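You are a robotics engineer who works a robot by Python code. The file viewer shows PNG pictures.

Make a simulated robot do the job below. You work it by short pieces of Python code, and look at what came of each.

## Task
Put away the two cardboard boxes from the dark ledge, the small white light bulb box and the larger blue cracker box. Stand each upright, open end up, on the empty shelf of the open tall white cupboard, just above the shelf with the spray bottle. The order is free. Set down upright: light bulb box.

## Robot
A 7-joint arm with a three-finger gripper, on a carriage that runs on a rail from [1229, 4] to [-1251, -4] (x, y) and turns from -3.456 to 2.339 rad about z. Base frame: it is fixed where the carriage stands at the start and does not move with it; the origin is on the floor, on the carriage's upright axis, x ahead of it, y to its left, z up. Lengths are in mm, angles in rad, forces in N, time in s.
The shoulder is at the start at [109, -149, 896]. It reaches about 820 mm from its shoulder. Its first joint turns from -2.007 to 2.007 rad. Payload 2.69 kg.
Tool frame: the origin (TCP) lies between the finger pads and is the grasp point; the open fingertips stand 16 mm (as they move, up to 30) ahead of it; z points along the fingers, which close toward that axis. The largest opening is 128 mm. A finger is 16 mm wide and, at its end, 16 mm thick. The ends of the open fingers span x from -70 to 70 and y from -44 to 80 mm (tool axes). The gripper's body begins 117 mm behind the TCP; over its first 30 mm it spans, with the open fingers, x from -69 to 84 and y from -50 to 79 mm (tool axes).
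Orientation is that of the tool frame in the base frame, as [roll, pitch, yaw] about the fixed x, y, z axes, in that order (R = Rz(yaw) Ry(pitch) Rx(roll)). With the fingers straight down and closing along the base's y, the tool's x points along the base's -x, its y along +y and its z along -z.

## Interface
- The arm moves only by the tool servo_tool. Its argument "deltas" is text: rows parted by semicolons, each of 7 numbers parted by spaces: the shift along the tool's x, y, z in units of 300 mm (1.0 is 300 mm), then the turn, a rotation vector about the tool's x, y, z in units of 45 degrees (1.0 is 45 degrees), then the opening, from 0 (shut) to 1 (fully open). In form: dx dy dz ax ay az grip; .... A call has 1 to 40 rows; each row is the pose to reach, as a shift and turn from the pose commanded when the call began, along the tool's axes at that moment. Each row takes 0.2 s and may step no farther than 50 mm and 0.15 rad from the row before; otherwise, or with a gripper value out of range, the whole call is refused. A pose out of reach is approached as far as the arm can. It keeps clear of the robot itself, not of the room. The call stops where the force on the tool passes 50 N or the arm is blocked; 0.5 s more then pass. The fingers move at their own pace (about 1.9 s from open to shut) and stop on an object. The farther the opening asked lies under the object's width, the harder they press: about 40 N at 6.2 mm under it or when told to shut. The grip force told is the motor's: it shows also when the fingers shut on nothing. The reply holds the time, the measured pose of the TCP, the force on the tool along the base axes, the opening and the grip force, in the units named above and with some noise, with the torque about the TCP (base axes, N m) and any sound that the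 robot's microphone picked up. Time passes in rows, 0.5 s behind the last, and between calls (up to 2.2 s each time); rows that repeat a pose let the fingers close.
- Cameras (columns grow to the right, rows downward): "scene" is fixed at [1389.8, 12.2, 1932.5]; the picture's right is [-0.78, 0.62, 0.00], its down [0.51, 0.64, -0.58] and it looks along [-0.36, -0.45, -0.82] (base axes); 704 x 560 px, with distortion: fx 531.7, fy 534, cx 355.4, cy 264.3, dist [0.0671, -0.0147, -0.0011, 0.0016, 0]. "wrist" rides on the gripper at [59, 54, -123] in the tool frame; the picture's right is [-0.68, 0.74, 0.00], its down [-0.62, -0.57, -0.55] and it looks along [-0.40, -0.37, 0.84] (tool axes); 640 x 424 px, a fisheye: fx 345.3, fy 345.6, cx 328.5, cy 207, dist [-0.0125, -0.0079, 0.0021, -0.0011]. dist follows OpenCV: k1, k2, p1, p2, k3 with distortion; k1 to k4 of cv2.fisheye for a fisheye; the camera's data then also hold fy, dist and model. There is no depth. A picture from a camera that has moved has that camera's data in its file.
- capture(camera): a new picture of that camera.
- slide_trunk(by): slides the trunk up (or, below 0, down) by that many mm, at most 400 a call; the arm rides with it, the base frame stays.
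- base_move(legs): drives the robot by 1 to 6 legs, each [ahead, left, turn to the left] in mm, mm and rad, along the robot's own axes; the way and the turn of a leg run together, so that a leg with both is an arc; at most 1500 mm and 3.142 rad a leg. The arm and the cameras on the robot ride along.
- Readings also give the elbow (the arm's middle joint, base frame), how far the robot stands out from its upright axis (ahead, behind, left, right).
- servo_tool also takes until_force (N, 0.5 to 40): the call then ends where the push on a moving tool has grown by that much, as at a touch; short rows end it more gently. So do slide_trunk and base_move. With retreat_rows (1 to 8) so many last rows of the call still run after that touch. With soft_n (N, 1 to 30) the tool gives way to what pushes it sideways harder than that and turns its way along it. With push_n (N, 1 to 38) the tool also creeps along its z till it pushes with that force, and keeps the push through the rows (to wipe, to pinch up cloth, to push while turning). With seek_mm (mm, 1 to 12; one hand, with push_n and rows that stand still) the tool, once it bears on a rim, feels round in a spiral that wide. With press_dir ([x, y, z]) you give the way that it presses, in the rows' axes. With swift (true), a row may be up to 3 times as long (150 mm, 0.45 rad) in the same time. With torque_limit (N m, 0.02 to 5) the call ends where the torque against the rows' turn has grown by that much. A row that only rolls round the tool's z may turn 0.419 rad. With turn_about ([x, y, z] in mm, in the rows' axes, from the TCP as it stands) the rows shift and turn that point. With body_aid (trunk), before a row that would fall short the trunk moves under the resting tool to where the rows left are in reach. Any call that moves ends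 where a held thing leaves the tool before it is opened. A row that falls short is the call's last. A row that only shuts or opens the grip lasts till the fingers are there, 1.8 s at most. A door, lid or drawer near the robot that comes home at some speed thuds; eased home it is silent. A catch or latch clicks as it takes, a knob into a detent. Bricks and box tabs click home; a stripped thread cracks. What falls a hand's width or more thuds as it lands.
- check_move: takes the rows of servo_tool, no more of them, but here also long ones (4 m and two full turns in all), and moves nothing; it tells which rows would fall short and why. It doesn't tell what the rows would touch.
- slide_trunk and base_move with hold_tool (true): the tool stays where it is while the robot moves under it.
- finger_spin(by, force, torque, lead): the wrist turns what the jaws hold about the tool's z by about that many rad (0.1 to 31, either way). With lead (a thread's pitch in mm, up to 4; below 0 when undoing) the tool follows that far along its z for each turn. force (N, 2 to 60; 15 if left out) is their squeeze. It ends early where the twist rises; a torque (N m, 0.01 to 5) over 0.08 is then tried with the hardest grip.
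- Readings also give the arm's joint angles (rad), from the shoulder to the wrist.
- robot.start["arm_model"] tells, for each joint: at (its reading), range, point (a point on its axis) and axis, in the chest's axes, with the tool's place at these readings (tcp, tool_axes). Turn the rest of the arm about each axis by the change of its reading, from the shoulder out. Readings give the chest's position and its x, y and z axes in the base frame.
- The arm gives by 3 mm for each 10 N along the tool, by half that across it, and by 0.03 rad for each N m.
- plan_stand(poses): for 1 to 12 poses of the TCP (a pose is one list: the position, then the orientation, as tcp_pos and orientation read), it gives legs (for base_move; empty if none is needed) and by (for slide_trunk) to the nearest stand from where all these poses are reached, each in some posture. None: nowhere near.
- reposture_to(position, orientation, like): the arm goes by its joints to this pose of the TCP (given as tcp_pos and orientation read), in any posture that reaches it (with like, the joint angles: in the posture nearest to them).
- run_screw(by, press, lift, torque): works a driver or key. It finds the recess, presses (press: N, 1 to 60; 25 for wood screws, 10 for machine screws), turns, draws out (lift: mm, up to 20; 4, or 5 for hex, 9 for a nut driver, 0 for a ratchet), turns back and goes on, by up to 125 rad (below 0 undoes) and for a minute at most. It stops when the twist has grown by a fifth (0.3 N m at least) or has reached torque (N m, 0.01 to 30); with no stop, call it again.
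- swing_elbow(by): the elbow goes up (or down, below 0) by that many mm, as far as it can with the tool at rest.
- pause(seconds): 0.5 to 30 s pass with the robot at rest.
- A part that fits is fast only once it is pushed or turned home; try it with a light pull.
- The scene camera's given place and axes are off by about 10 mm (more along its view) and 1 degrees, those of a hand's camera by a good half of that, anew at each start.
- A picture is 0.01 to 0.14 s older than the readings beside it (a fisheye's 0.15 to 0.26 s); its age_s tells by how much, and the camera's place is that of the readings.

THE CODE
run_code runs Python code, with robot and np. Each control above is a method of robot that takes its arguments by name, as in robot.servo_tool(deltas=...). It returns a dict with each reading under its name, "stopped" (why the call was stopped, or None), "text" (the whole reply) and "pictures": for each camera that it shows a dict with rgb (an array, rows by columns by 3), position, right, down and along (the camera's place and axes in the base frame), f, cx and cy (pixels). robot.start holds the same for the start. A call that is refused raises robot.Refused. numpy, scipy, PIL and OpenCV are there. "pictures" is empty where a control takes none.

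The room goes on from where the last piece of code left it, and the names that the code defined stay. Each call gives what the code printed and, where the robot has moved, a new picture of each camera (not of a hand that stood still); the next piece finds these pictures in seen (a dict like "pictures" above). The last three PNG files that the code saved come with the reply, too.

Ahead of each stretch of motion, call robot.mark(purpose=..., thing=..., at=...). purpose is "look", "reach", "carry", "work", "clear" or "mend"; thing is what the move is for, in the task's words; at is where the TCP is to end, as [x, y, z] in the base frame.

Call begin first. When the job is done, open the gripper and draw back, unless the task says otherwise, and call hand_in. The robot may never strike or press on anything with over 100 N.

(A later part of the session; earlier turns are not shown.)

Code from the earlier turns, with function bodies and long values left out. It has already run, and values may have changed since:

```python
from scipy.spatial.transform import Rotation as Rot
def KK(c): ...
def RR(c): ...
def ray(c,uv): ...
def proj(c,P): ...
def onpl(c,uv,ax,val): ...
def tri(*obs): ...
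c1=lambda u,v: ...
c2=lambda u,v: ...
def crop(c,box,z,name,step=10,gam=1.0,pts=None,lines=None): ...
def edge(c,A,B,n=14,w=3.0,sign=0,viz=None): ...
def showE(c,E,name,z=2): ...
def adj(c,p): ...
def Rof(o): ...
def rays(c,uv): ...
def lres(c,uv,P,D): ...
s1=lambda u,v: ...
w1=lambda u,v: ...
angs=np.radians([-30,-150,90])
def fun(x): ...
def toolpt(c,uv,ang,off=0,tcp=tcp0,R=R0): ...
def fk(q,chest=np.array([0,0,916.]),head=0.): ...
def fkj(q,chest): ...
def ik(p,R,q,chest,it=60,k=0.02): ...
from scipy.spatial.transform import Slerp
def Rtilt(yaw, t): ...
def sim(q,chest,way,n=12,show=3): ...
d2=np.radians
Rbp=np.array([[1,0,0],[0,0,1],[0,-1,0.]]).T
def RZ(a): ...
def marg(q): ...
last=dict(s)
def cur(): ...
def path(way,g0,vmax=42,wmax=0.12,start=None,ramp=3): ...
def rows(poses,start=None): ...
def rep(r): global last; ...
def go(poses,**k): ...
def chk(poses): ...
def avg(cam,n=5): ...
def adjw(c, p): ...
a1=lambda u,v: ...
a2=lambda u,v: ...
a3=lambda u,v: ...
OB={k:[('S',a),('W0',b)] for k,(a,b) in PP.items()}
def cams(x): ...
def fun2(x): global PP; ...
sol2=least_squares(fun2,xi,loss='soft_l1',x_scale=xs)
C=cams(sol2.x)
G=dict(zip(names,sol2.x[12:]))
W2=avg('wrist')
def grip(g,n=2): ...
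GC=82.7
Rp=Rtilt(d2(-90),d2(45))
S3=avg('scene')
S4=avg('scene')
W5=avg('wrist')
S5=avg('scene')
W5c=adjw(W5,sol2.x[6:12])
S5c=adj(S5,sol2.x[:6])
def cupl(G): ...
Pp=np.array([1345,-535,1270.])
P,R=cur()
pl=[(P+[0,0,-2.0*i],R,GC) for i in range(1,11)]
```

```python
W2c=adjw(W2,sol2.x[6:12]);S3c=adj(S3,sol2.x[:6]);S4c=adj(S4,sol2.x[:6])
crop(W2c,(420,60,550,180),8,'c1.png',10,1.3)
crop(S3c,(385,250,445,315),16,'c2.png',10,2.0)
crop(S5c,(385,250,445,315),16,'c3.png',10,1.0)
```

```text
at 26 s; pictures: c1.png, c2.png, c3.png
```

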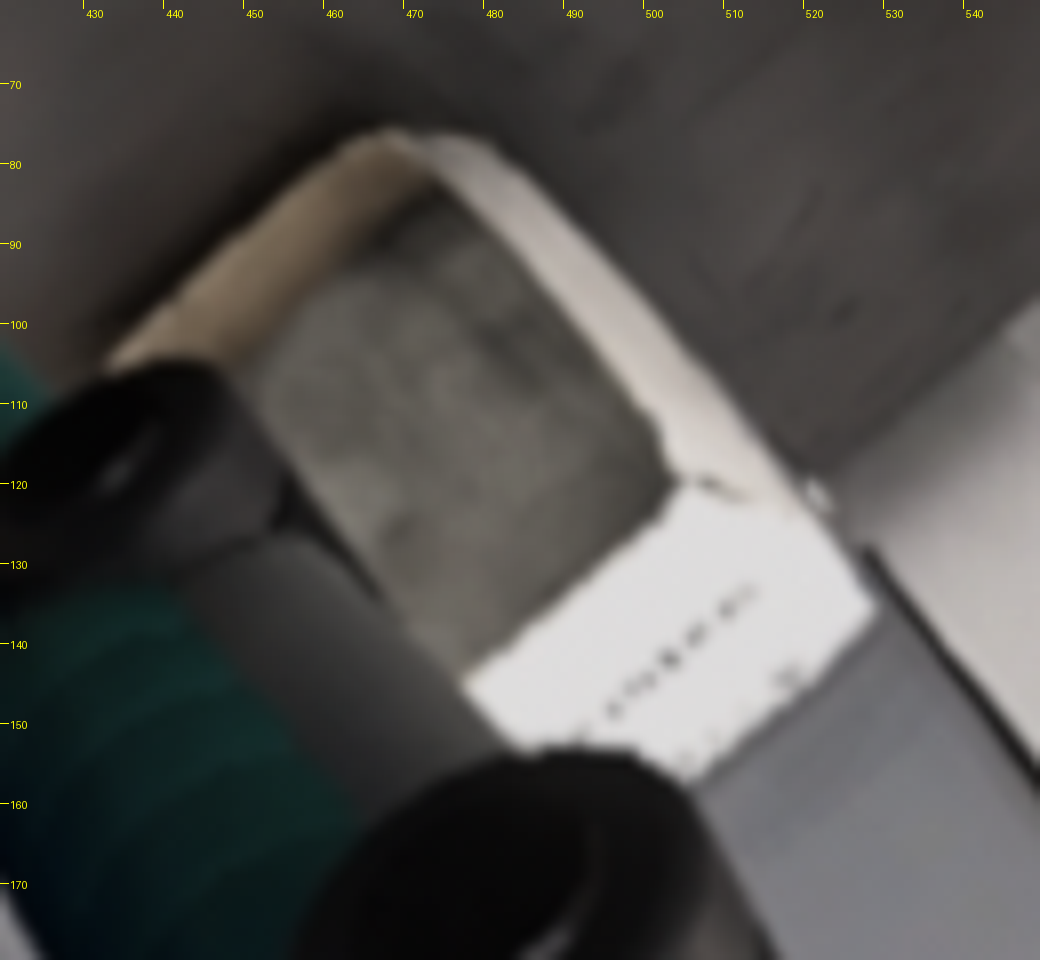

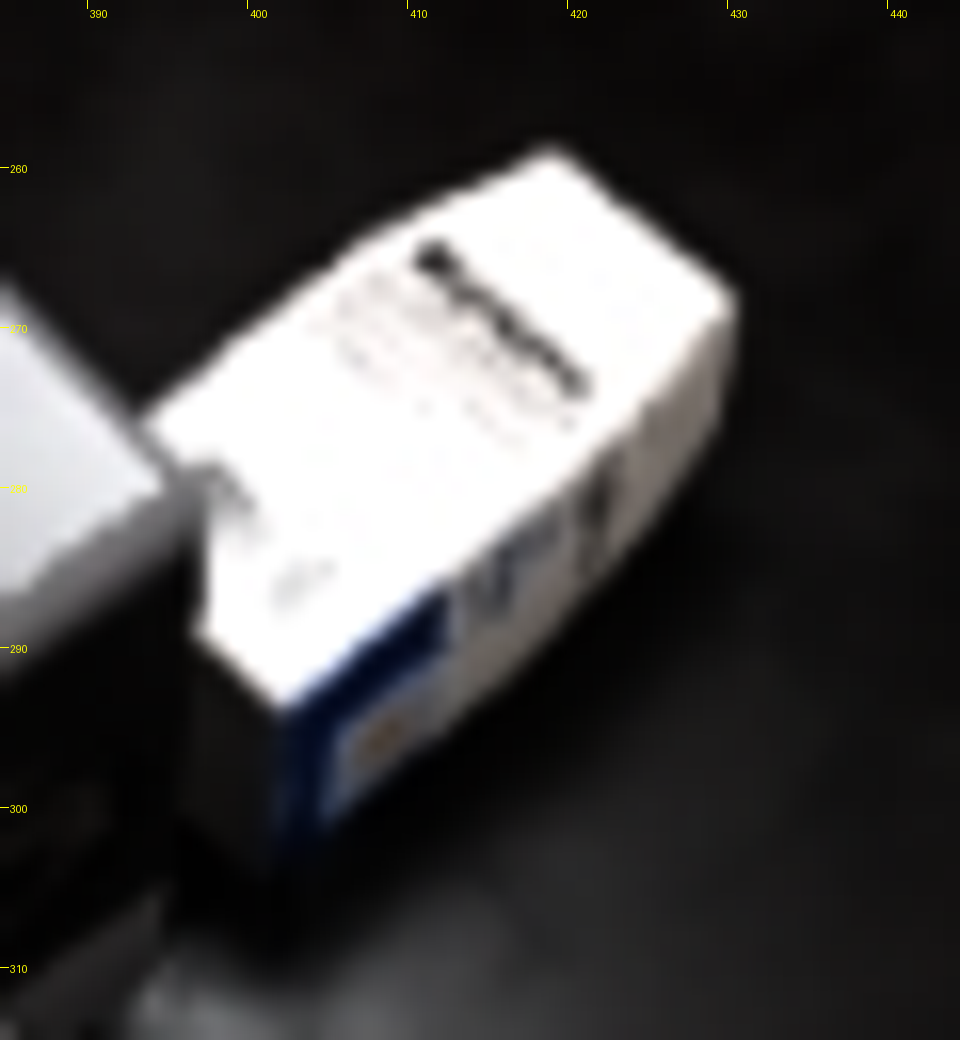

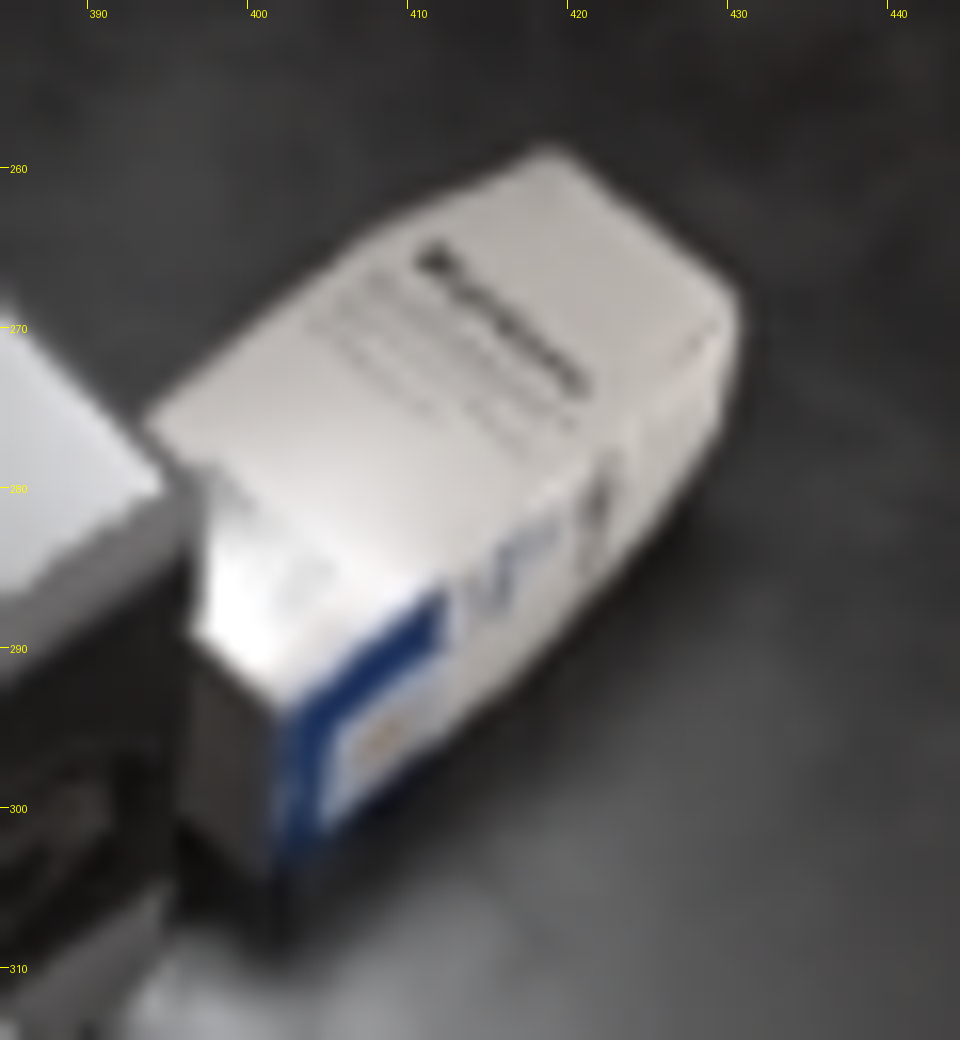

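```python
ab=d2(4.3);ub=np.array([np.cos(ab),np.sin(ab),0])
Rb=RZ(ab)@np.array([[0,-1,0],[-1,0,0],[0,0,-1.]]).T
Pb=np.array([702,-534,669.])+31*ub
def simp(q,chest,pl,ev=2):
    for i,(p,R,g) in enumerate(pl):
        q,e,er,pts=ik(p,R,q,chest)
        if i%ev==0 or i==len(pl)-1 or e>1:print(p.round(),'z',(R[:,2]*100).round(),'y',(R[:,1]*100).round(),np.array2string(q,precision=2,floatmode='fixed'),'e%.0f'%(e+300*er),pts[3].round(),pts[5].round(),round(g))
    return q
def sl(A,B,t):return Slerp([0,1],Rot.from_matrix([A,B]))(t).as_matrix()
P,R=cur()
wayOut=[(P+[0,70,35],R,108),([1335,-350,1335],R,108),([1080,-310,1270],sl(R,Rb,.5),114),([790,-370,1165],Rb,120)]
plOut=path(wayOut,108,vmax=44,wmax=.13)
ch=np.array([781,3,1261.])
print(len(plOut));q=simp(last['joint angles'],ch,plOut)
ch2=ch-[0,0,345]
pl=path([(Pb+[0,15,95],Rb,120),(Pb,Rb,110)],120,start=(np.array([790,-370,820.]),Rb));q=simp(q,ch2,pl)
print('carry')
PB=np.array([1195,-515,1295.])
wayB=[(Pb+[0,8,55],Rb,70),([760,-440,850],Rb,70),([900,-370,1080],sl(Rb,Rbp,.3),70),([1100,-340,1290],sl(Rb,Rbp,.8),70),([1190,-370,1322],Rbp,70),(PB+[0,0,12],Rbp,70)]
pl=path(wayB,70,start=(Pb,Rb));print(len(pl));q=simp(q,ch2,pl,1)
```

```text
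4.] 108
[1348. -477. 1300.] z [  0. -71. -71.] y [100.   0.   0.] [ 0.16  0.47  0.65  0.95 -1.06  1.32  0.74] e0 [1158. -141. 1469.] [1347. -279. 1498.] 108
[1344. -396. 1325.] z [  0. -71. -71.] y [100.   0.   0.] [-0.00  0.53  0.48  1.13 -1.12  1.38  0.82] e0 [1140.  -79. 1499.] [1343. -197. 1523.] 108
[1309. -335. 1331.] z [ -4. -70. -71.] y [100.  -9.   4.] [-0.15  0.62  0.33  1.35 -1.17  1.42  1.00] e0 [1109.  -31. 1521.] [1319. -138. 1530.] 109
[1266. -324. 1321.] z [-13. -68. -72.] y [ 94. -32.  13.] [-0.20  0.70  0.29  1.45 -1.20  1.47  1.23] e0 [1096.  -20. 1527.] [1303. -133. 1523.] 110
[1227. -318. 1311.] z [-21. -64. -74.] y [ 82. -53.  22.] [-0.23  0.78  0.26  1.51 -1.20  1.51  1.43] e0 [1086.  -17. 1530.] [1287. -139. 1518.] 111
[1188. -314. 1301.] z [-28. -58. -77.] y [ 65. -70.  29.] [-0.24  0.85  0.23  1.56 -1.18  1.55  1.60] e0 [1075.  -17. 1532.] [1268. -152. 1515.] 112
[1149. -312. 1290.] z [-33. -50. -80.] y [ 44. -83.  34.] [-0.24  0.94  0.20  1.61 -1.13  1.56  1.76] e0 [1064.  -20. 1535.] [1243. -171. 1513.] 113
[1109. -310. 1279.] z [-36. -42. -83.] y [ 21. -91.  37.] [-0.22  1.04  0.17  1.67 -1.06  1.54  1.90] e0 [1050.  -23. 1538.] [1211. -193. 1512.] 113
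[1066. -310. 1266.] z [-37. -33. -87.] y [ -5. -93.  37.] [-0.19  1.16  0.13  1.73 -0.97  1.50  2.02] e0 [1036.  -26. 1541.] [1169. -218. 1509.] 114
[1020. -313. 1251.] z [-35. -24. -91.] y [-29. -89.  35.] [-0.14  1.29  0.10  1.78 -0.87  1.43  2.10] e0 [1023.  -34. 1543.] [1118. -246. 1505.] 115
[ 973. -320. 1235.] z [-31. -16. -94.] y [-52. -79.  31.] [-0.05  1.41  0.09  1.82 -0.76  1.36  2.14] e0 [1011.  -49. 1544.] [1059. -275. 1498.] 116
[ 926. -329. 1218.] z [-24.  -9. -97.] y [-72. -65.  24.] [ 0.06  1.52  0.11  1.84 -0.64  1.31  2.15] e0 [ 997.  -74. 1542.] [ 994. -304. 1488.] 117
[ 877. -342. 1200.] z [-16.  -4. -99.] y [-87. -46.  16.] [ 0.21  1.60  0.17  1.82 -0.52  1.27  2.14] e0 [ 976. -109. 1538.] [ 923. -331. 1476.] 118
[ 828. -357. 1180.] z [  -7.   -1. -100.] y [-97. -25.   7.] [ 0.37  1.64  0.26  1.77 -0.42  1.27  2.14] e0 [ 943. -150. 1530.] [ 848. -355. 1459.] 119
[ 796. -368. 1168.] z [  -1.   -0. -100.] y [-99. -10.   1.] [ 0.47  1.64  0.33  1.71 -0.37  1.29  2.14] e0 [ 916. -176. 1522.] [ 800. -368. 1448.] 120
[ 790. -370. 1165.] z [  -0.   -0. -100.] y [-100.   -7.    0.] [ 0.50  1.64  0.34  1.70 -0.36  1.29  2.14] e0 [ 910. -181. 1520.] [ 790. -370. 1445.] 120
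[ 786. -379.  820.] z [   0.   -0. -100.] y [-100.   -7.    0.] [ 0.52  1.62  0.36  1.67 -0.37  1.31  2.14] e0 [ 906. -189. 1172.] [ 786. -379. 1100.] 120
[ 768. -423.  815.] z [   0.   -0. -100.] y [-100.   -7.    0.] [ 0.61  1.50  0.48  1.49 -0.39  1.38  2.13] e0 [ 885. -228. 1155.] [ 768. -423. 1095.] 120
[ 740. -491.  790.] z [   0.   -0. -100.] y [-100.   -7.    0.] [ 0.78  1.30  0.68  1.24 -0.42  1.45  2.14] e0 [ 852. -289. 1118.] [ 740. -491. 1070.] 120
[ 733. -527.  727.] z [   0.   -0. -100.] y [-100.   -7.    0.] [ 0.81  1.24  0.87  1.14 -0.38  1.34  2.21] e0 [ 837. -326. 1074.] [ 733. -527. 1007.] 115
[ 733. -532.  679.] z [   0.   -0. -100.] y [-100.   -7.    0.] [ 0.78  1.27  0.98  1.12 -0.34  1.22  2.25] e0 [ 834. -337. 1046.] [ 733. -532.  959.] 111
[ 733. -532.  669.] z [   0.   -0. -100.] y [-100.   -7.    0.] [ 0.78  1.27  1.00  1.11 -0.33  1.20  2.26] e0 [ 833. -339. 1041.] [ 733. -532.  949.] 110
carry
31
[ 733. -531.  679.] z [   0.   -0. -100.] y [-100.   -7.    0.] [ 0.78  1.27  0.98  1.12 -0.34  1.23  2.25] e0 [ 834. -337. 1046.] [ 733. -531.  959.] 70
[ 733. -529.  699.] z [   0.   -0. -100.] y [-100.   -7.    0.] [ 0.79  1.26  0.93  1.13 -0.35  1.27  2.23] e0 [ 836. -332. 1058.] [ 733. -529.  979.] 70
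[ 733. -522.  729.] z [   0.   -0. -100.] y [-100.   -7.    0.] [ 0.80  1.26  0.86  1.15 -0.38  1.34  2.20] e0 [ 838. -322. 1076.] [ 733. -522. 1009.] 70
[ 737. -503.  765.] z [   0.   -0. -100.] y [-100.   -7.    0.] [ 0.78  1.30  0.76  1.20 -0.40  1.40  2.17] e0 [ 846. -302. 1101.] [ 737. -503. 1045.] 70
[ 744. -478.  797.] z [   0.   -0. -100.] y [-100.   -7.    0.] [ 0.74  1.35  0.65  1.28 -0.42  1.44  2.13] e0 [ 858. -277. 1124.] [ 744. -478. 1077.] 70
[ 753. -453.  828.] z [   0.   -0. -100.] y [-100.   -7.    0.] [ 0.71  1.39  0.54  1.34 -0.44  1.50  2.10] e0 [ 871. -252. 1145.] [ 753. -453. 1108.] 70
[ 764. -435.  862.] z [  -0.   -0. -100.] y [-100.   -8.    0.] [ 0.71  1.39  0.44  1.36 -0.48  1.60  2.06] e0 [ 883. -231. 1161.] [ 765. -434. 1142.] 70
[ 779. -421.  898.] z [  -2.   -3. -100.] y [-99. -10.   3.] [ 0.69  1.39  0.33  1.38 -0.51  1.67  2.03] e0 [ 900. -208. 1176.] [ 786. -414. 1177.] 70
[ 797. -409.  932.] z [  -6.   -7. -100.] y [-99. -14.   7.] [ 0.64  1.40  0.23  1.39 -0.55  1.71  2.01] e0 [ 921. -180. 1188.] [ 815. -389. 1211.] 70
[ 818. -398.  966.] z [-11. -13. -99.] y [-97. -18.  13.] [ 0.59  1.40  0.13  1.40 -0.58  1.74  2.00] e0 [ 943. -150. 1196.] [ 849. -361. 1242.] 70
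[ 840. -389.  999.] z [-16. -21. -97.] y [-95. -23.  21.] [ 0.52  1.40  0.04  1.39 -0.62  1.76  1.99] e0 [ 961. -119. 1201.] [ 885. -331. 1269.] 70
[ 863. -381. 1031.] z [-21. -28. -94.] y [-92. -27.  28.] [ 0.43  1.40 -0.02  1.36 -0.68  1.78  2.00] e0 [ 976.  -90. 1204.] [ 921. -301. 1293.] 70
[ 887. -373. 1062.] z [-24. -36. -90.] y [-88. -31.  36.] [ 0.34  1.38 -0.07  1.31 -0.75  1.80  2.01] e0 [ 987.  -65. 1205.] [ 955. -272. 1314.] 70
[ 911. -367. 1094.] z [-27. -44. -85.] y [-83. -34.  44.] [ 0.25  1.35 -0.09  1.23 -0.84  1.83  2.03] e0 [ 993.  -45. 1205.] [ 988. -243. 1333.] 70
[ 934. -362. 1125.] z [-30. -52. -80.] y [-78. -36.  52.] [ 0.16  1.30 -0.09  1.15 -0.95  1.86  2.04] e0 [ 997.  -31. 1205.] [1018. -216. 1349.] 70
[ 957. -357. 1154.] z [-31. -60. -74.] y [-72. -37.  60.] [ 0.08  1.24 -0.08  1.08 -1.07  1.89  2.04] e0 [1000.  -20. 1205.] [1044. -190. 1362.] 70
[ 979. -352. 1182.] z [-32. -67. -68.] y [-65. -37.  67.] [ 0.00  1.18 -0.07  1.01 -1.20  1.91  2.04] e0 [1004.  -11. 1205.] [1068. -166. 1371.] 70
[1001. -349. 1207.] z [-31. -73. -61.] y [-58. -36.  73.] [-0.07  1.12 -0.05  0.95 -1.31  1.91  2.04] e0 [1008.   -4. 1205.] [1089. -144. 1377.] 70
[1023. -345. 1231.] z [-30. -79. -53.] y [-51. -34.  79.] [-0.14  1.06 -0.03  0.91 -1.40  1.89  2.04] e0 [1013.    3. 1204.] [1107. -123. 1379.] 70
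[1046. -343. 1252.] z [-28. -85. -45.] y [-43. -31.  85.] [-0.20  1.02 -0.01  0.89 -1.48  1.85  2.05] e0 [1017.   10. 1204.] [1124. -106. 1379.] 70
[1068. -341. 1270.] z [-25. -89. -37.] y [-36. -28.  89.] [-0.25  0.99  0.00  0.90 -1.53  1.78  2.07] e0 [1019.   18. 1203.] [1138.  -91. 1375.] 70
[1092. -340. 1286.] z [-21. -93. -30.] y [-28. -23.  93.] [-0.30  0.98  0.01  0.94 -1.57  1.68  2.11] e0 [1020.   26. 1203.] [1151.  -79. 1368.] 70
[1116. -341. 1297.] z [-17. -96. -22.] y [-20. -18.  96.] [-0.34  0.97  0.01  1.00 -1.59  1.57  2.17] e0 [1019.   34. 1203.] [1163.  -72. 1358.] 70
[1141. -345. 1307.] z [-11. -98. -14.] y [-13. -12.  98.] [-0.37  0.98  0.01  1.06 -1.61  1.44  2.24] e0 [1019.   38. 1203.] [1173.  -70. 1345.] 70
[1166. -353. 1315.] z [  -5. -100.   -6.] y [ -6.  -6. 100.] [-0.38  0.98  0.02  1.12 -1.62  1.30  2.30] e0 [1020.   38. 1203.] [1182.  -74. 1333.] 70
[1190. -373. 1322.] z [   0. -100.    0.] y [ -0.   0. 100.] [-0.34  0.98  0.04  1.14 -1.62  1.16  2.36] e0 [1028.   27. 1201.] [1191.  -93. 1322.] 70
[1193. -414. 1320.] z [   0. -100.    0.] y [ -0.   0. 100.] [-0.24  0.95  0.10  1.08 -1.54  1.08  2.35] e0 [1041.   -1. 1199.] [1193. -134. 1320.] 70
[1194. -454. 1316.] z [   0. -100.    0.] y [ -0.   0. 100.] [-0.14  0.92  0.15  1.02 -1.47  1.00  2.34] e0 [1052.  -31. 1194.] [1195. -174. 1316.] 70
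[1195. -485. 1312.] z [   0. -100.    0.] y [ -0.   0. 100.] [-0.06  0.90  0.20  0.98 -1.42  0.95  2.33] e0 [1059.  -55. 1190.] [1195. -205. 1312.] 70
[1195. -505. 1309.] z [   0. -100.    0.] y [ -0.   0. 100.] [-0.02  0.88  0.24  0.94 -1.39  0.92  2.33] e0 [1064.  -72. 1187.] [1195. -225. 1309.] 70
[1195. -515. 1307.] z [   0. -100.    0.] y [ -0.   0. 100.] [ 0.00  0.87  0.26  0.92 -1.38  0.91  2.32] e0 [1066.  -80. 1185.] [1195. -235. 1307.] 70
at 26 s; pictures: none, as the robot has not moved
```

```python
ENV={'side':([1037,-790,0],[1057,-417,2000]),'sideL':([1546,-790,0],[1566,-415,2000]),'door':([1555,-415,0],[1600,100,2000]),'tgt':([1055,-790,1187],[1550,-423,1205]),'up':([1055,-790,1543],[1550,-423,1562]),
'wshelf':([392,-760,1114],[1037,-532,1170]),'ledge':([-2000,-760,0],[1030,-383,632]),'spk':([847,-583,632],[930,-490,791]),'vase':([600,-760,1170],[1000,-545,1600]),'wall':([-2000,-900,0],[1037,-750,2500]),
'cracker':([1330,-660,1205],[1391,-470,1335])}
def handpts(g):
    rp=g/2;kn=rp+17;adv=73*np.sqrt(1-((kn-38)/73)**2)-59;L=[]
    for a in angs:
        e=np.array([np.cos(a),np.sin(a),0])
        for r_,z,rad in [(rp+8,8+adv,8),(rp+8,-10+adv,8),(rp+15,-23+adv,10),(rp+10,-45+adv,10),(kn,-68+adv,11),((kn+38)/2,-95+adv/2,9)]:L.append(np.r_[e*r_+[0,0,z],rad])
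    for z in (-125,-150,-180):
        for a in np.arange(0,6.28,.5):L.append([42*np.cos(a),42*np.sin(a),z,10])
    L+=[[-55,0,-135,18],[62,57,-130,24],[0,0,-220,42],[0,0,-280,52]]
    return np.array(L,float)
def clear(pl,q=None,chest=None,extra=None,skip=()):
    best={}
    for i,(p,R,g) in enumerate(pl):
        H=handpts(g)
        if extra is not None:H=np.r_[H,extra]
        X=H[:,:3]@R.T+p;rad=H[:,3]
        if q is not None:
            q,e,er,pts=ik(p,R,q,chest);A=np.r_[np.linspace(pts[2],pts[3],6),np.linspace(pts[3],pts[5],6)];X=np.r_[X,A];rad=np.r_[rad,[60]*7,[48]*5]
        for k,(lo,hi) in ENV.items():
            if k in skip:continue
            d=(np.linalg.norm(np.maximum(0,np.maximum(np.array(lo)-X,X-hi)),axis=1)-rad).min()
            if k not in best or d<best[k][0]:best[k]=(round(float(d)),i)
    print({k:v for k,v in best.items() if v[0]<90});return q
P,R=cur()
wayOut=[(P+[0,70,35],R,108),([1335,-340,1335],R,108),([1080,-280,1270],sl(R,Rb,.5),114),([785,-375,1165],Rb,120)]
plOut=[(P,R,108)]+path(wayOut,108,vmax=44,wmax=.13)
q=clear(plOut,last['joint angles'],ch,skip=('cracker',));clear(plOut[6:]);print(np.array2string(q,precision=2));chk(plOut)
```

```text
{'side': (38, 23), 'tgt': (9, 0), 'up': (63, 0), 'wshelf': (86, 32), 'vase': (80, 32)}
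{'side': (38, 17), 'wshelf': (86, 26), 'vase': (80, 26), 'cracker': (70, 0)}
[ 0.52  1.62  0.35  1.68 -0.36  1.3   2.13]
33 rows; every row is in reach
at 26 s; pictures: scene, wrist
```

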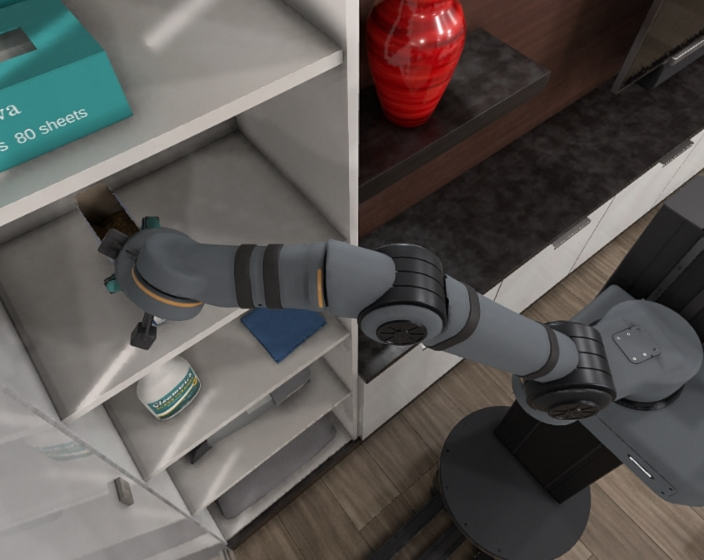

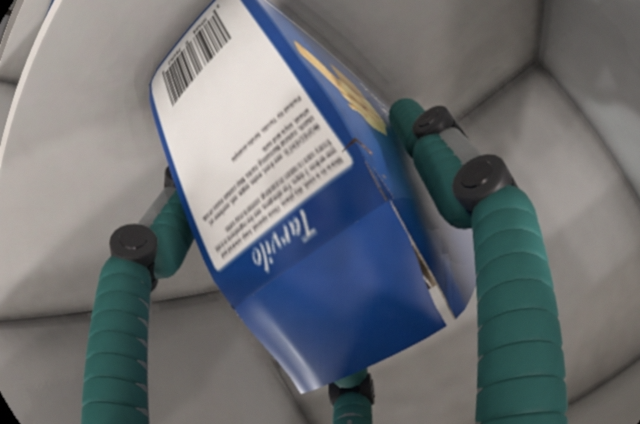

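```python
P,R=cur()
robot.mark(purpose='clear',thing='blue cracker box',at=[1343,-345,1335])
P1=P+[-2.5,0,0]
pl=[(P,R,110),(P1,R,110)]+path([(P1+[0,70,35],R,110),([1343,-345,1335],R,110)],110,vmax=36,start=(P1,R),ramp=2)
r=go(pl)
```

```text
time_s: 29.3
tcp_pos: [1340.4, -344.5, 1334.1]
orientation: [3.135, 0.789, 1.571]
force: [-0.7, 0.2, 0.7]
wrist_torque: [0.01, 0.01, -0.01]
opening: 109.9
gripper_force: 0.0
joint angles: [-0.099, 0.545, 0.405, 1.227, -1.162, 1.436, 0.878]
elbow: [1128.9, -46.7, 1512.3]
joints allow a turn about the tool's z of: [2.793, -3.84]
trunk travel left (down, up): [-878.0, 112.0]
robot x, y, heading: [779.3, 6.5, 0.002]
stands out: [658.0, 2242.0, 242.0, 408.0]
chest position: [781.4, 3.3, 1261.3]
chest axes: [[1.0, 0.0015, 0.0], [-0.0015, 1.0, -0.0002], [0.0, 0.0002, 1.0]]
at 29 s; pictures: scene, wrist
```

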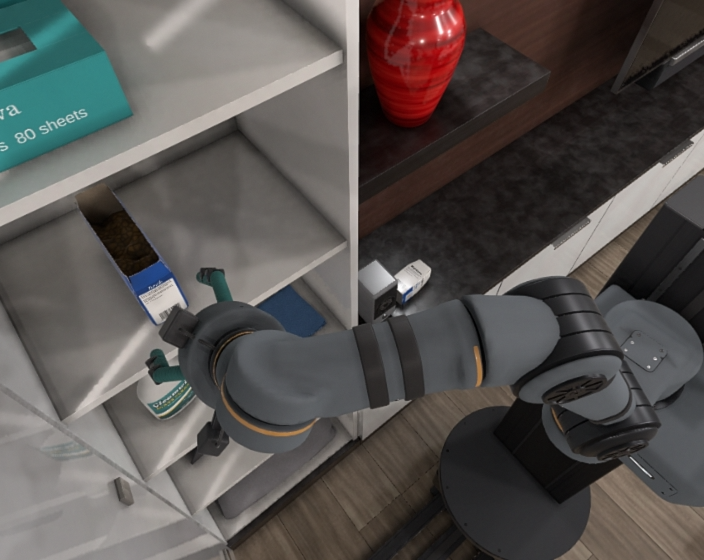

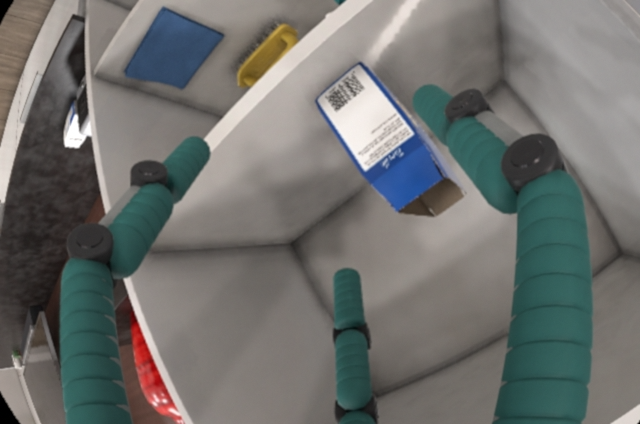

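```python
W6=avg('wrist');S6=avg('scene');st6=cur()
P,R=cur()
pl=path([([1080,-280,1270],sl(R,Rb,.5),110),([780,-385,1160],Rb,110)],110,vmax=46,wmax=.135,ramp=2)
q=clear(pl,last['joint angles'],ch)
robot.mark(purpose='reach',thing='white light bulb box',at=Pb.round().tolist())
r=go(pl)
W7=avg('wrist');st7=cur()
if not r['stopped']: r=rep(robot.slide_trunk(by=-345))
```

```text
{'side': (35, 16), 'wshelf': (79, 24), 'vase': (70, 24), 'cracker': (84, 0)}
time_s: 34.8
tcp_pos: [778.9, -382.7, 1160.9]
orientation: [3.14, 0.006, -1.498]
force: [0.0, -0.6, 0.3]
wrist_torque: [0.01, -0.03, -0.04]
opening: 109.9
gripper_force: 0.1
joint angles: [0.569, 1.573, 0.365, 1.682, -0.368, 1.295, 2.14]
elbow: [900.4, -195.6, 1518.2]
joints allow a turn about the tool's z of: [0.873, -5.236]
trunk travel left (down, up): [-878.0, 112.0]
robot x, y, heading: [779.3, 6.5, 0.002]
stands out: [658.0, 2242.0, 241.0, 474.0]
chest position: [781.3, 2.7, 1261.3]
chest axes: [[1.0, 0.0016, 0.0001], [-0.0016, 1.0, 0.0003], [-0.0001, -0.0003, 1.0]]
time_s: 39.6
tcp_pos: [780.0, -381.4, 817.8]
orientation: [3.137, 0.004, -1.498]
force: [0.0, -1.1, 0.2]
wrist_torque: [0.01, -0.04, -0.01]
opening: 109.9
gripper_force: 0.1
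joint angles: [0.546, 1.595, 0.374, 1.67, -0.368, 1.293, 2.143]
elbow: [900.5, -195.5, 1173.1]
trunk travel left (down, up): [-533.0, 457.0]
robot x, y, heading: [779.3, 6.5, 0.002]
stands out: [658.0, 2242.0, 242.0, 473.0]
chest position: [779.9, 1.7, 916.5]
chest axes: [[1.0, 0.0015, 0.0], [-0.0015, 1.0, 0.0], [0.0, 0.0, 1.0]]
at 40 s; pictures: scene, wrist
```

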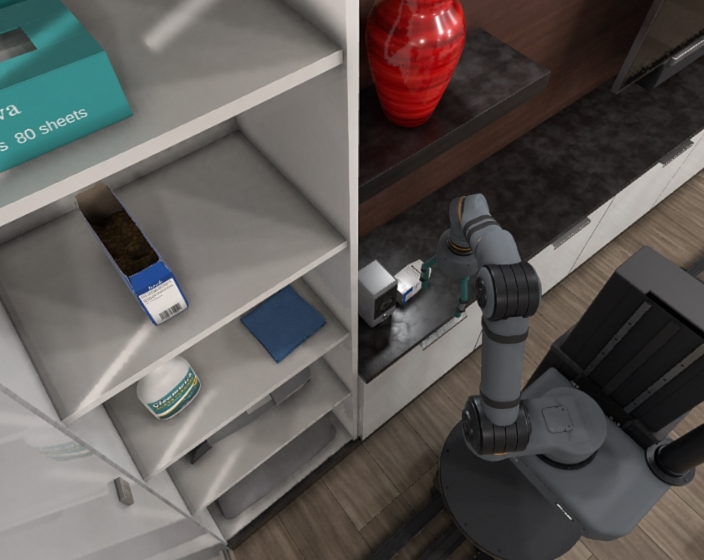

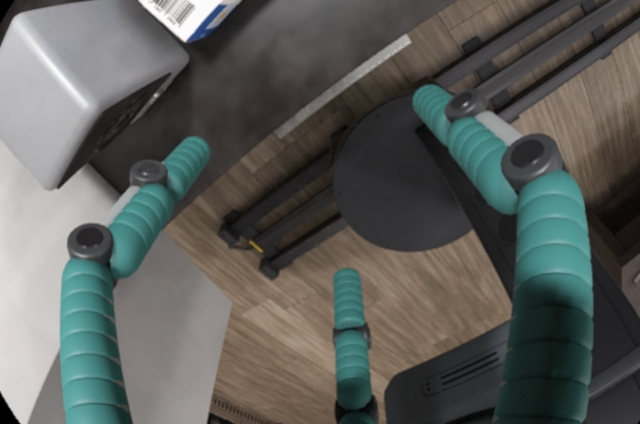

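```python
W8=avg('wrist');st8=cur()
ch2=np.array(last['chest position'])
pl=path([(Pb+[8,40,108],Rb,110),(Pb+[0,0,72],Rb,110)],110,vmax=36,ramp=2)
q=clear(pl,last['joint angles'],ch2)
r=go(pl)
```

```text
{'wshelf': (20, 4), 'ledge': (87, 6), 'spk': (44, 1), 'vase': (73, 3)}
time_s: 41.5
tcp_pos: [730.5, -528.7, 739.4]
orientation: [3.139, 0.002, -1.498]
force: [-0.2, -0.5, 0.0]
wrist_torque: [0.03, -0.03, 0.03]
opening: 109.9
gripper_force: 0.0
joint angles: [0.871, 1.173, 0.833, 1.169, -0.384, 1.347, 2.218]
elbow: [832.3, -326.8, 1084.3]
joints allow a turn about the tool's z of: [0.873, -5.411]
trunk travel left (down, up): [-533.0, 457.0]
robot x, y, heading: [779.3, 6.5, 0.002]
stands out: [658.0, 2242.0, 242.0, 620.0]
chest position: [779.9, 1.7, 916.5]
chest axes: [[1.0, 0.0015, 0.0], [-0.0015, 1.0, 0.0], [0.0, 0.0, 1.0]]
at 41 s; pictures: scene, wrist
```

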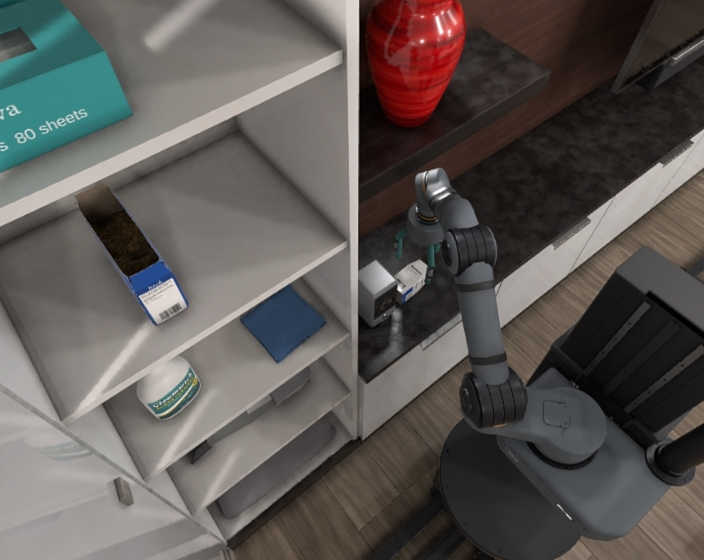

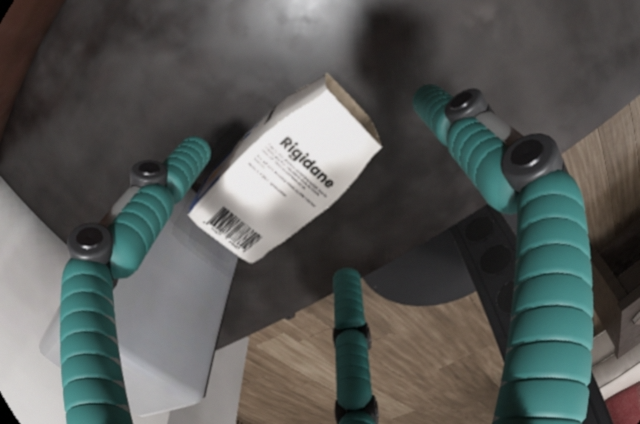

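```python
W9=avg('wrist');st9=cur();W9c=adjw(W9,sol2.x[6:12]);W8c=adjw(W8,sol2.x[6:12])
crop(W9c,(175,60,395,280),5,'c1.png',10,0.9)
crop(W8c,(120,0,260,60),6,'c2.png',10,0.9)
```

```text
at 41 s; pictures: c1.png, c2.png
```

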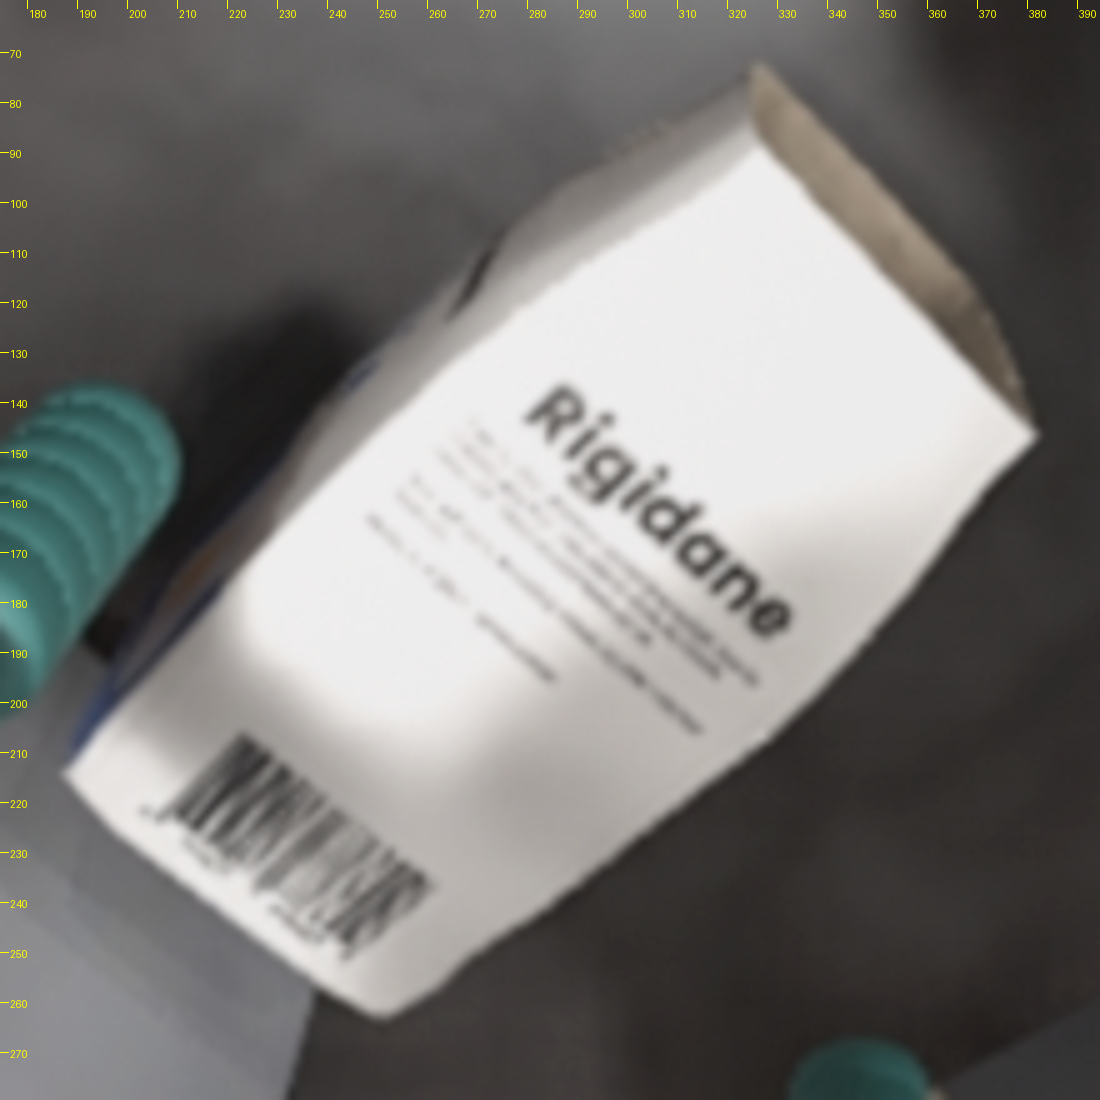

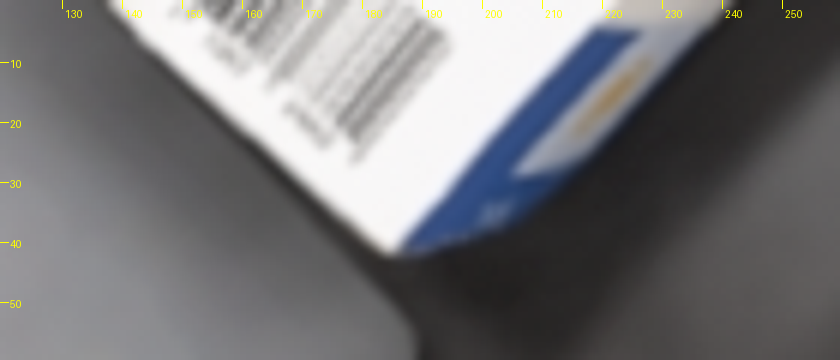

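```python
b1=lambda u,v:(175+(u+.5)/5-.5,60+(v+.5)/5-.5)
b2=lambda u,v:(120+(u+.5)/6-.5,(v+.5)/6-.5)
b3=lambda u,v:(420+(u+.5)/8-.5,60+(v+.5)/8-.5)
o=lambda k:[(C[c],u) for c,u in OB[k]]
print('tfo',tri((W9c,b1(1038,436)),(W2c,b3(680,482)),*o('b tfo')))
print('tbo',tri((W9c,b1(762,146)),*o('b tbo')))
print('bbo',tri((W9c,b1(757,63)),*o('b bbo')))
print('tfc',tri((W9c,b1(385,1022)),(W8c,b2(392,258)),(W2c,b3(877,605)),*o('b tfc')))
print('tfc 2',tri((W9c,b1(385,1022)),(W8c,b2(392,258))))
print('tbc',tri((W9c,b1(63,775)),(C['W0'],w1(1055,840))))
print('R',tri((W9c,b1(548,402)),(C['S'],s1(288,685))))
Rin=lambda P:(RZ(-ab)@(P-np.array([702,-534,632.])))
for uv in [(762,146),(640,228),(520,312),(400,410),(280,522),(170,650),(63,775)]:print('back',Rin(onpl(W9c,b1(*uv),2,693)))
for uv in [(1038,436),(985,492),(900,605),(770,738),(640,842),(500,942),(385,1022)]:print('front',Rin(onpl(W9c,b1(*uv),2,693)))
for uv in [(757,63),(560,188),(480,250),(290,450),(130,630)]:print('back low',Rin(onpl(W9c,b1(*uv),2,636)),Rin(onpl(W9c,b1(*uv),2,660)))
print(Rin(st9[0]))
```

```text
tfo (array([ 701.5, -511.7,  687.9]), [1.7, 0.6, 0.6, 1.1])
tbo (array([ 704.8, -555.9,  687.4]), [2.1, 1.4, 1.6, 0.6])
bbo (array([ 706.6, -556.6,  638.3]), [1.2, 1.4, 0.1])
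tfc (array([ 820.8, -494.8,  692. ]), [0.7, 3.0, 0.9, 2.6, 0.9])
tfc 2 (array([ 823.9, -493. ,  687.7]), [0.4, 0.4])
tbc (array([ 824.7, -551.8,  692.8]), [0.1, 0.1])
R (array([ 740.6, -548.8,  694.6]), [0.8, 0.8])
back [  2.4 -23.2  61. ]
back [ 17.6 -25.2  61. ]
back [ 33.3 -27.3  61. ]
back [ 50.9 -28.6  61. ]
back [ 71.3 -29.2  61. ]
back [ 94.6 -28.   61. ]
back [120.7 -27.   61. ]
front [ 1.8 21.  61. ]
front [10.5 22.4 61. ]
front [26.8 27.  61. ]
front [50.  30.3 61. ]
front [72.4 30.8 61. ]
front [97.7 30.  61. ]
front [120.6  29.   61. ]
back low [  4.2 -21.8   4. ] [  1.1 -25.2  28. ]
back low [ 35.6 -27.2   4. ] [ 29.3 -30.1  28. ]
back low [ 50.  -28.6   4. ] [ 42.1 -31.3  28. ]
back low [ 92.8 -27.4   4. ] [ 80.5 -30.3  28. ]
back low [136.2 -26.2   4. ] [119.4 -29.2  28. ]
[ 28.8   3.1 107.4]
at 41 s; pictures: none, as the robot has not moved
```

```python
nb=np.array([-ub[1],ub[0],0])
Pb=np.array([702,-534,669.])+34.5*ub+1.0*nb
robot.mark(purpose='reach',thing='white light bulb box',at=Pb.round().tolist())
pl=path([(Pb+[0,0,35],Rb,106),(Pb,Rb,100)],110,vmax=22,ramp=2)+[(Pb,Rb,82)]
print(Pb);r=go(pl)
```

```text
[ 736.3 -530.4  669. ]
time_s: 43.8
tcp_pos: [736.5, -533.3, 669.9]
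orientation: [-3.136, -0.002, -1.49]
force: [-0.6, 1.1, 0.4]
wrist_torque: [-0.02, -0.01, -0.01]
opening: 82.2
gripper_force: 0.2
joint angles: [0.82, 1.218, 0.983, 1.169, -0.311, 1.162, 2.272]
elbow: [829.6, -343.5, 1047.2]
joints allow a turn about the tool's z of: [0.698, -5.585]
trunk travel left (down, up): [-533.0, 457.0]
robot x, y, heading: [779.3, 6.5, 0.002]
stands out: [658.0, 2242.0, 242.0, 625.0]
chest position: [779.9, 1.7, 916.5]
chest axes: [[1.0, 0.0015, 0.0], [-0.0015, 1.0, 0.0], [0.0, 0.0, 1.0]]
at 44 s; pictures: scene, wrist
```

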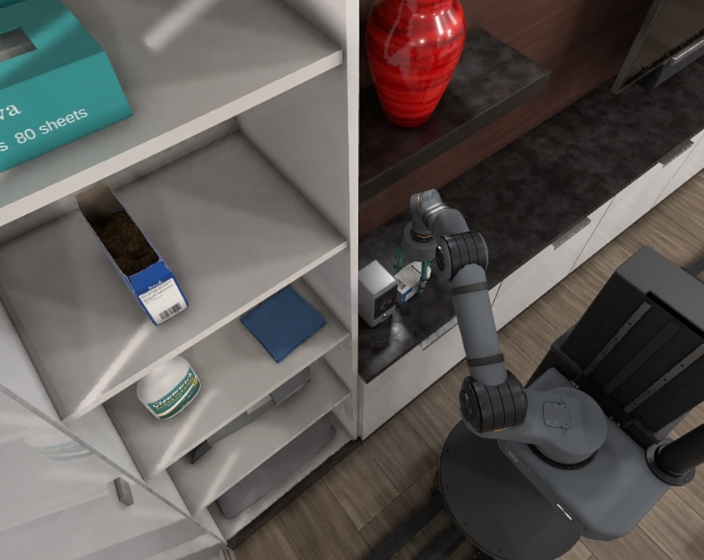

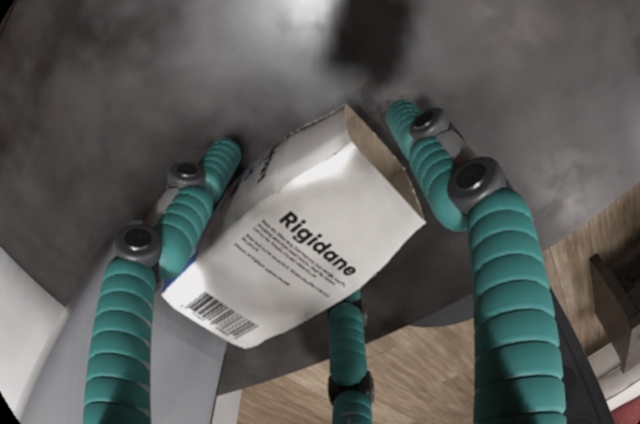

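```python
r=grip(77.5)
```

```text
time_s: 44.6
tcp_pos: [736.5, -533.4, 669.9]
orientation: [-3.136, -0.002, -1.49]
force: [0.2, 0.0, 0.8]
mean force: [-0.22, 0.37, 0.02]
wrist_torque: [-0.02, 0.0, 0.03]
opening: 77.3
gripper_force: 0.1
joint angles: [0.82, 1.218, 0.983, 1.169, -0.311, 1.164, 2.272]
elbow: [828.5, -343.7, 1049.1]
joints allow a turn about the tool's z of: [0.698, -5.585]
trunk travel left (down, up): [-533.0, 457.0]
robot x, y, heading: [779.3, 6.5, 0.002]
stands out: [658.0, 2242.0, 242.0, 625.0]
chest position: [779.9, 1.7, 916.5]
chest axes: [[1.0, 0.0015, 0.0], [-0.0015, 1.0, 0.0], [0.0, 0.0, 1.0]]
at 45 s; pictures: scene, wrist
```

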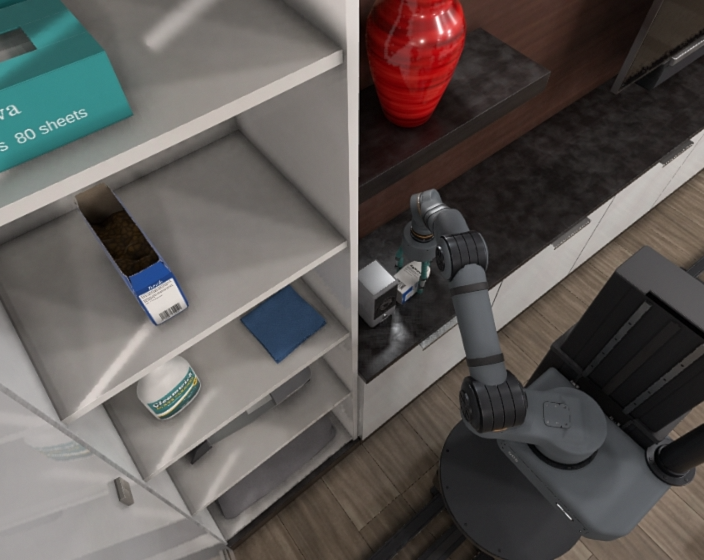

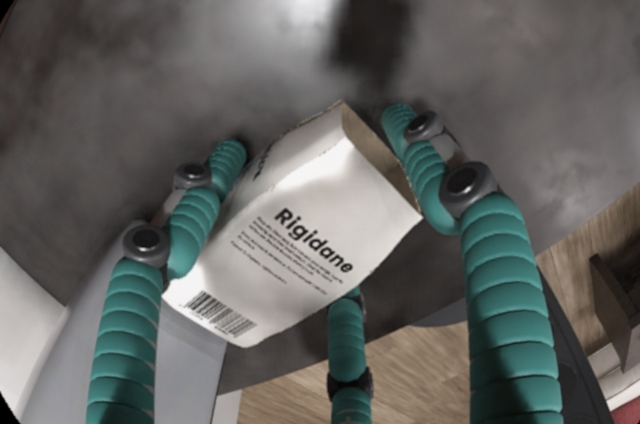

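```python
r=grip(73)
```

```text
time_s: 45.4
tcp_pos: [736.6, -533.3, 670.0]
orientation: [-3.136, 0.0, -1.49]
force: [0.5, 0.9, 1.4]
mean force: [-0.37, 0.01, 0.41]
wrist_torque: [0.02, -0.02, 0.01]
opening: 73.5
gripper_force: 1.7
joint angles: [0.82, 1.218, 0.983, 1.169, -0.311, 1.164, 2.272]
elbow: [833.0, -343.9, 1049.0]
joints allow a turn about the tool's z of: [0.698, -5.585]
trunk travel left (down, up): [-533.0, 457.0]
robot x, y, heading: [779.3, 6.5, 0.002]
stands out: [658.0, 2242.0, 242.0, 625.0]
chest position: [779.9, 1.7, 916.5]
chest axes: [[1.0, 0.0016, 0.0], [-0.0016, 1.0, 0.0], [0.0, 0.0, 1.0]]
at 45 s; pictures: scene, wrist
```

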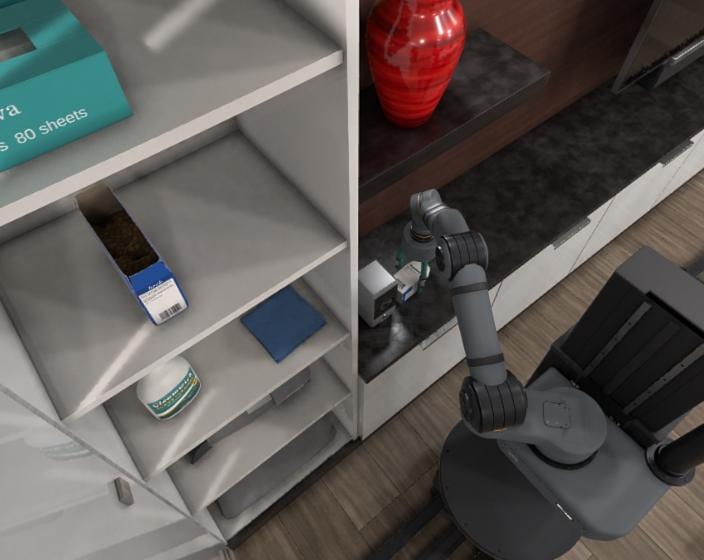

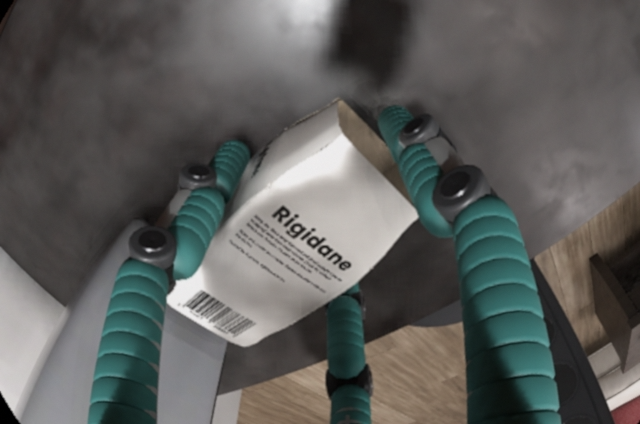

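```python
GB=69.7
r=grip(GB)
W10=avg('wrist');st10=cur();W10c=adjw(W10,sol2.x[6:12])
crop(W10c,(140,80,500,380),3,'c1.png',20,0.8)
```

```text
time_s: 46.2
tcp_pos: [736.7, -533.3, 670.2]
orientation: [-3.136, 0.0, -1.49]
force: [0.5, 0.1, 0.9]
mean force: [0.25, -0.14, 0.27]
wrist_torque: [-0.01, 0.02, 0.0]
opening: 71.5
gripper_force: 8.5
joint angles: [0.822, 1.216, 0.983, 1.168, -0.311, 1.166, 2.272]
elbow: [832.3, -345.4, 1048.7]
joints allow a turn about the tool's z of: [0.698, -5.585]
trunk travel left (down, up): [-533.0, 457.0]
robot x, y, heading: [779.3, 6.5, 0.002]
stands out: [658.0, 2242.0, 242.0, 625.0]
chest position: [779.9, 1.7, 916.5]
chest axes: [[1.0, 0.0015, 0.0], [-0.0015, 1.0, 0.0], [0.0, 0.0, 1.0]]
at 46 s; pictures: scene, wrist, c1.png
```

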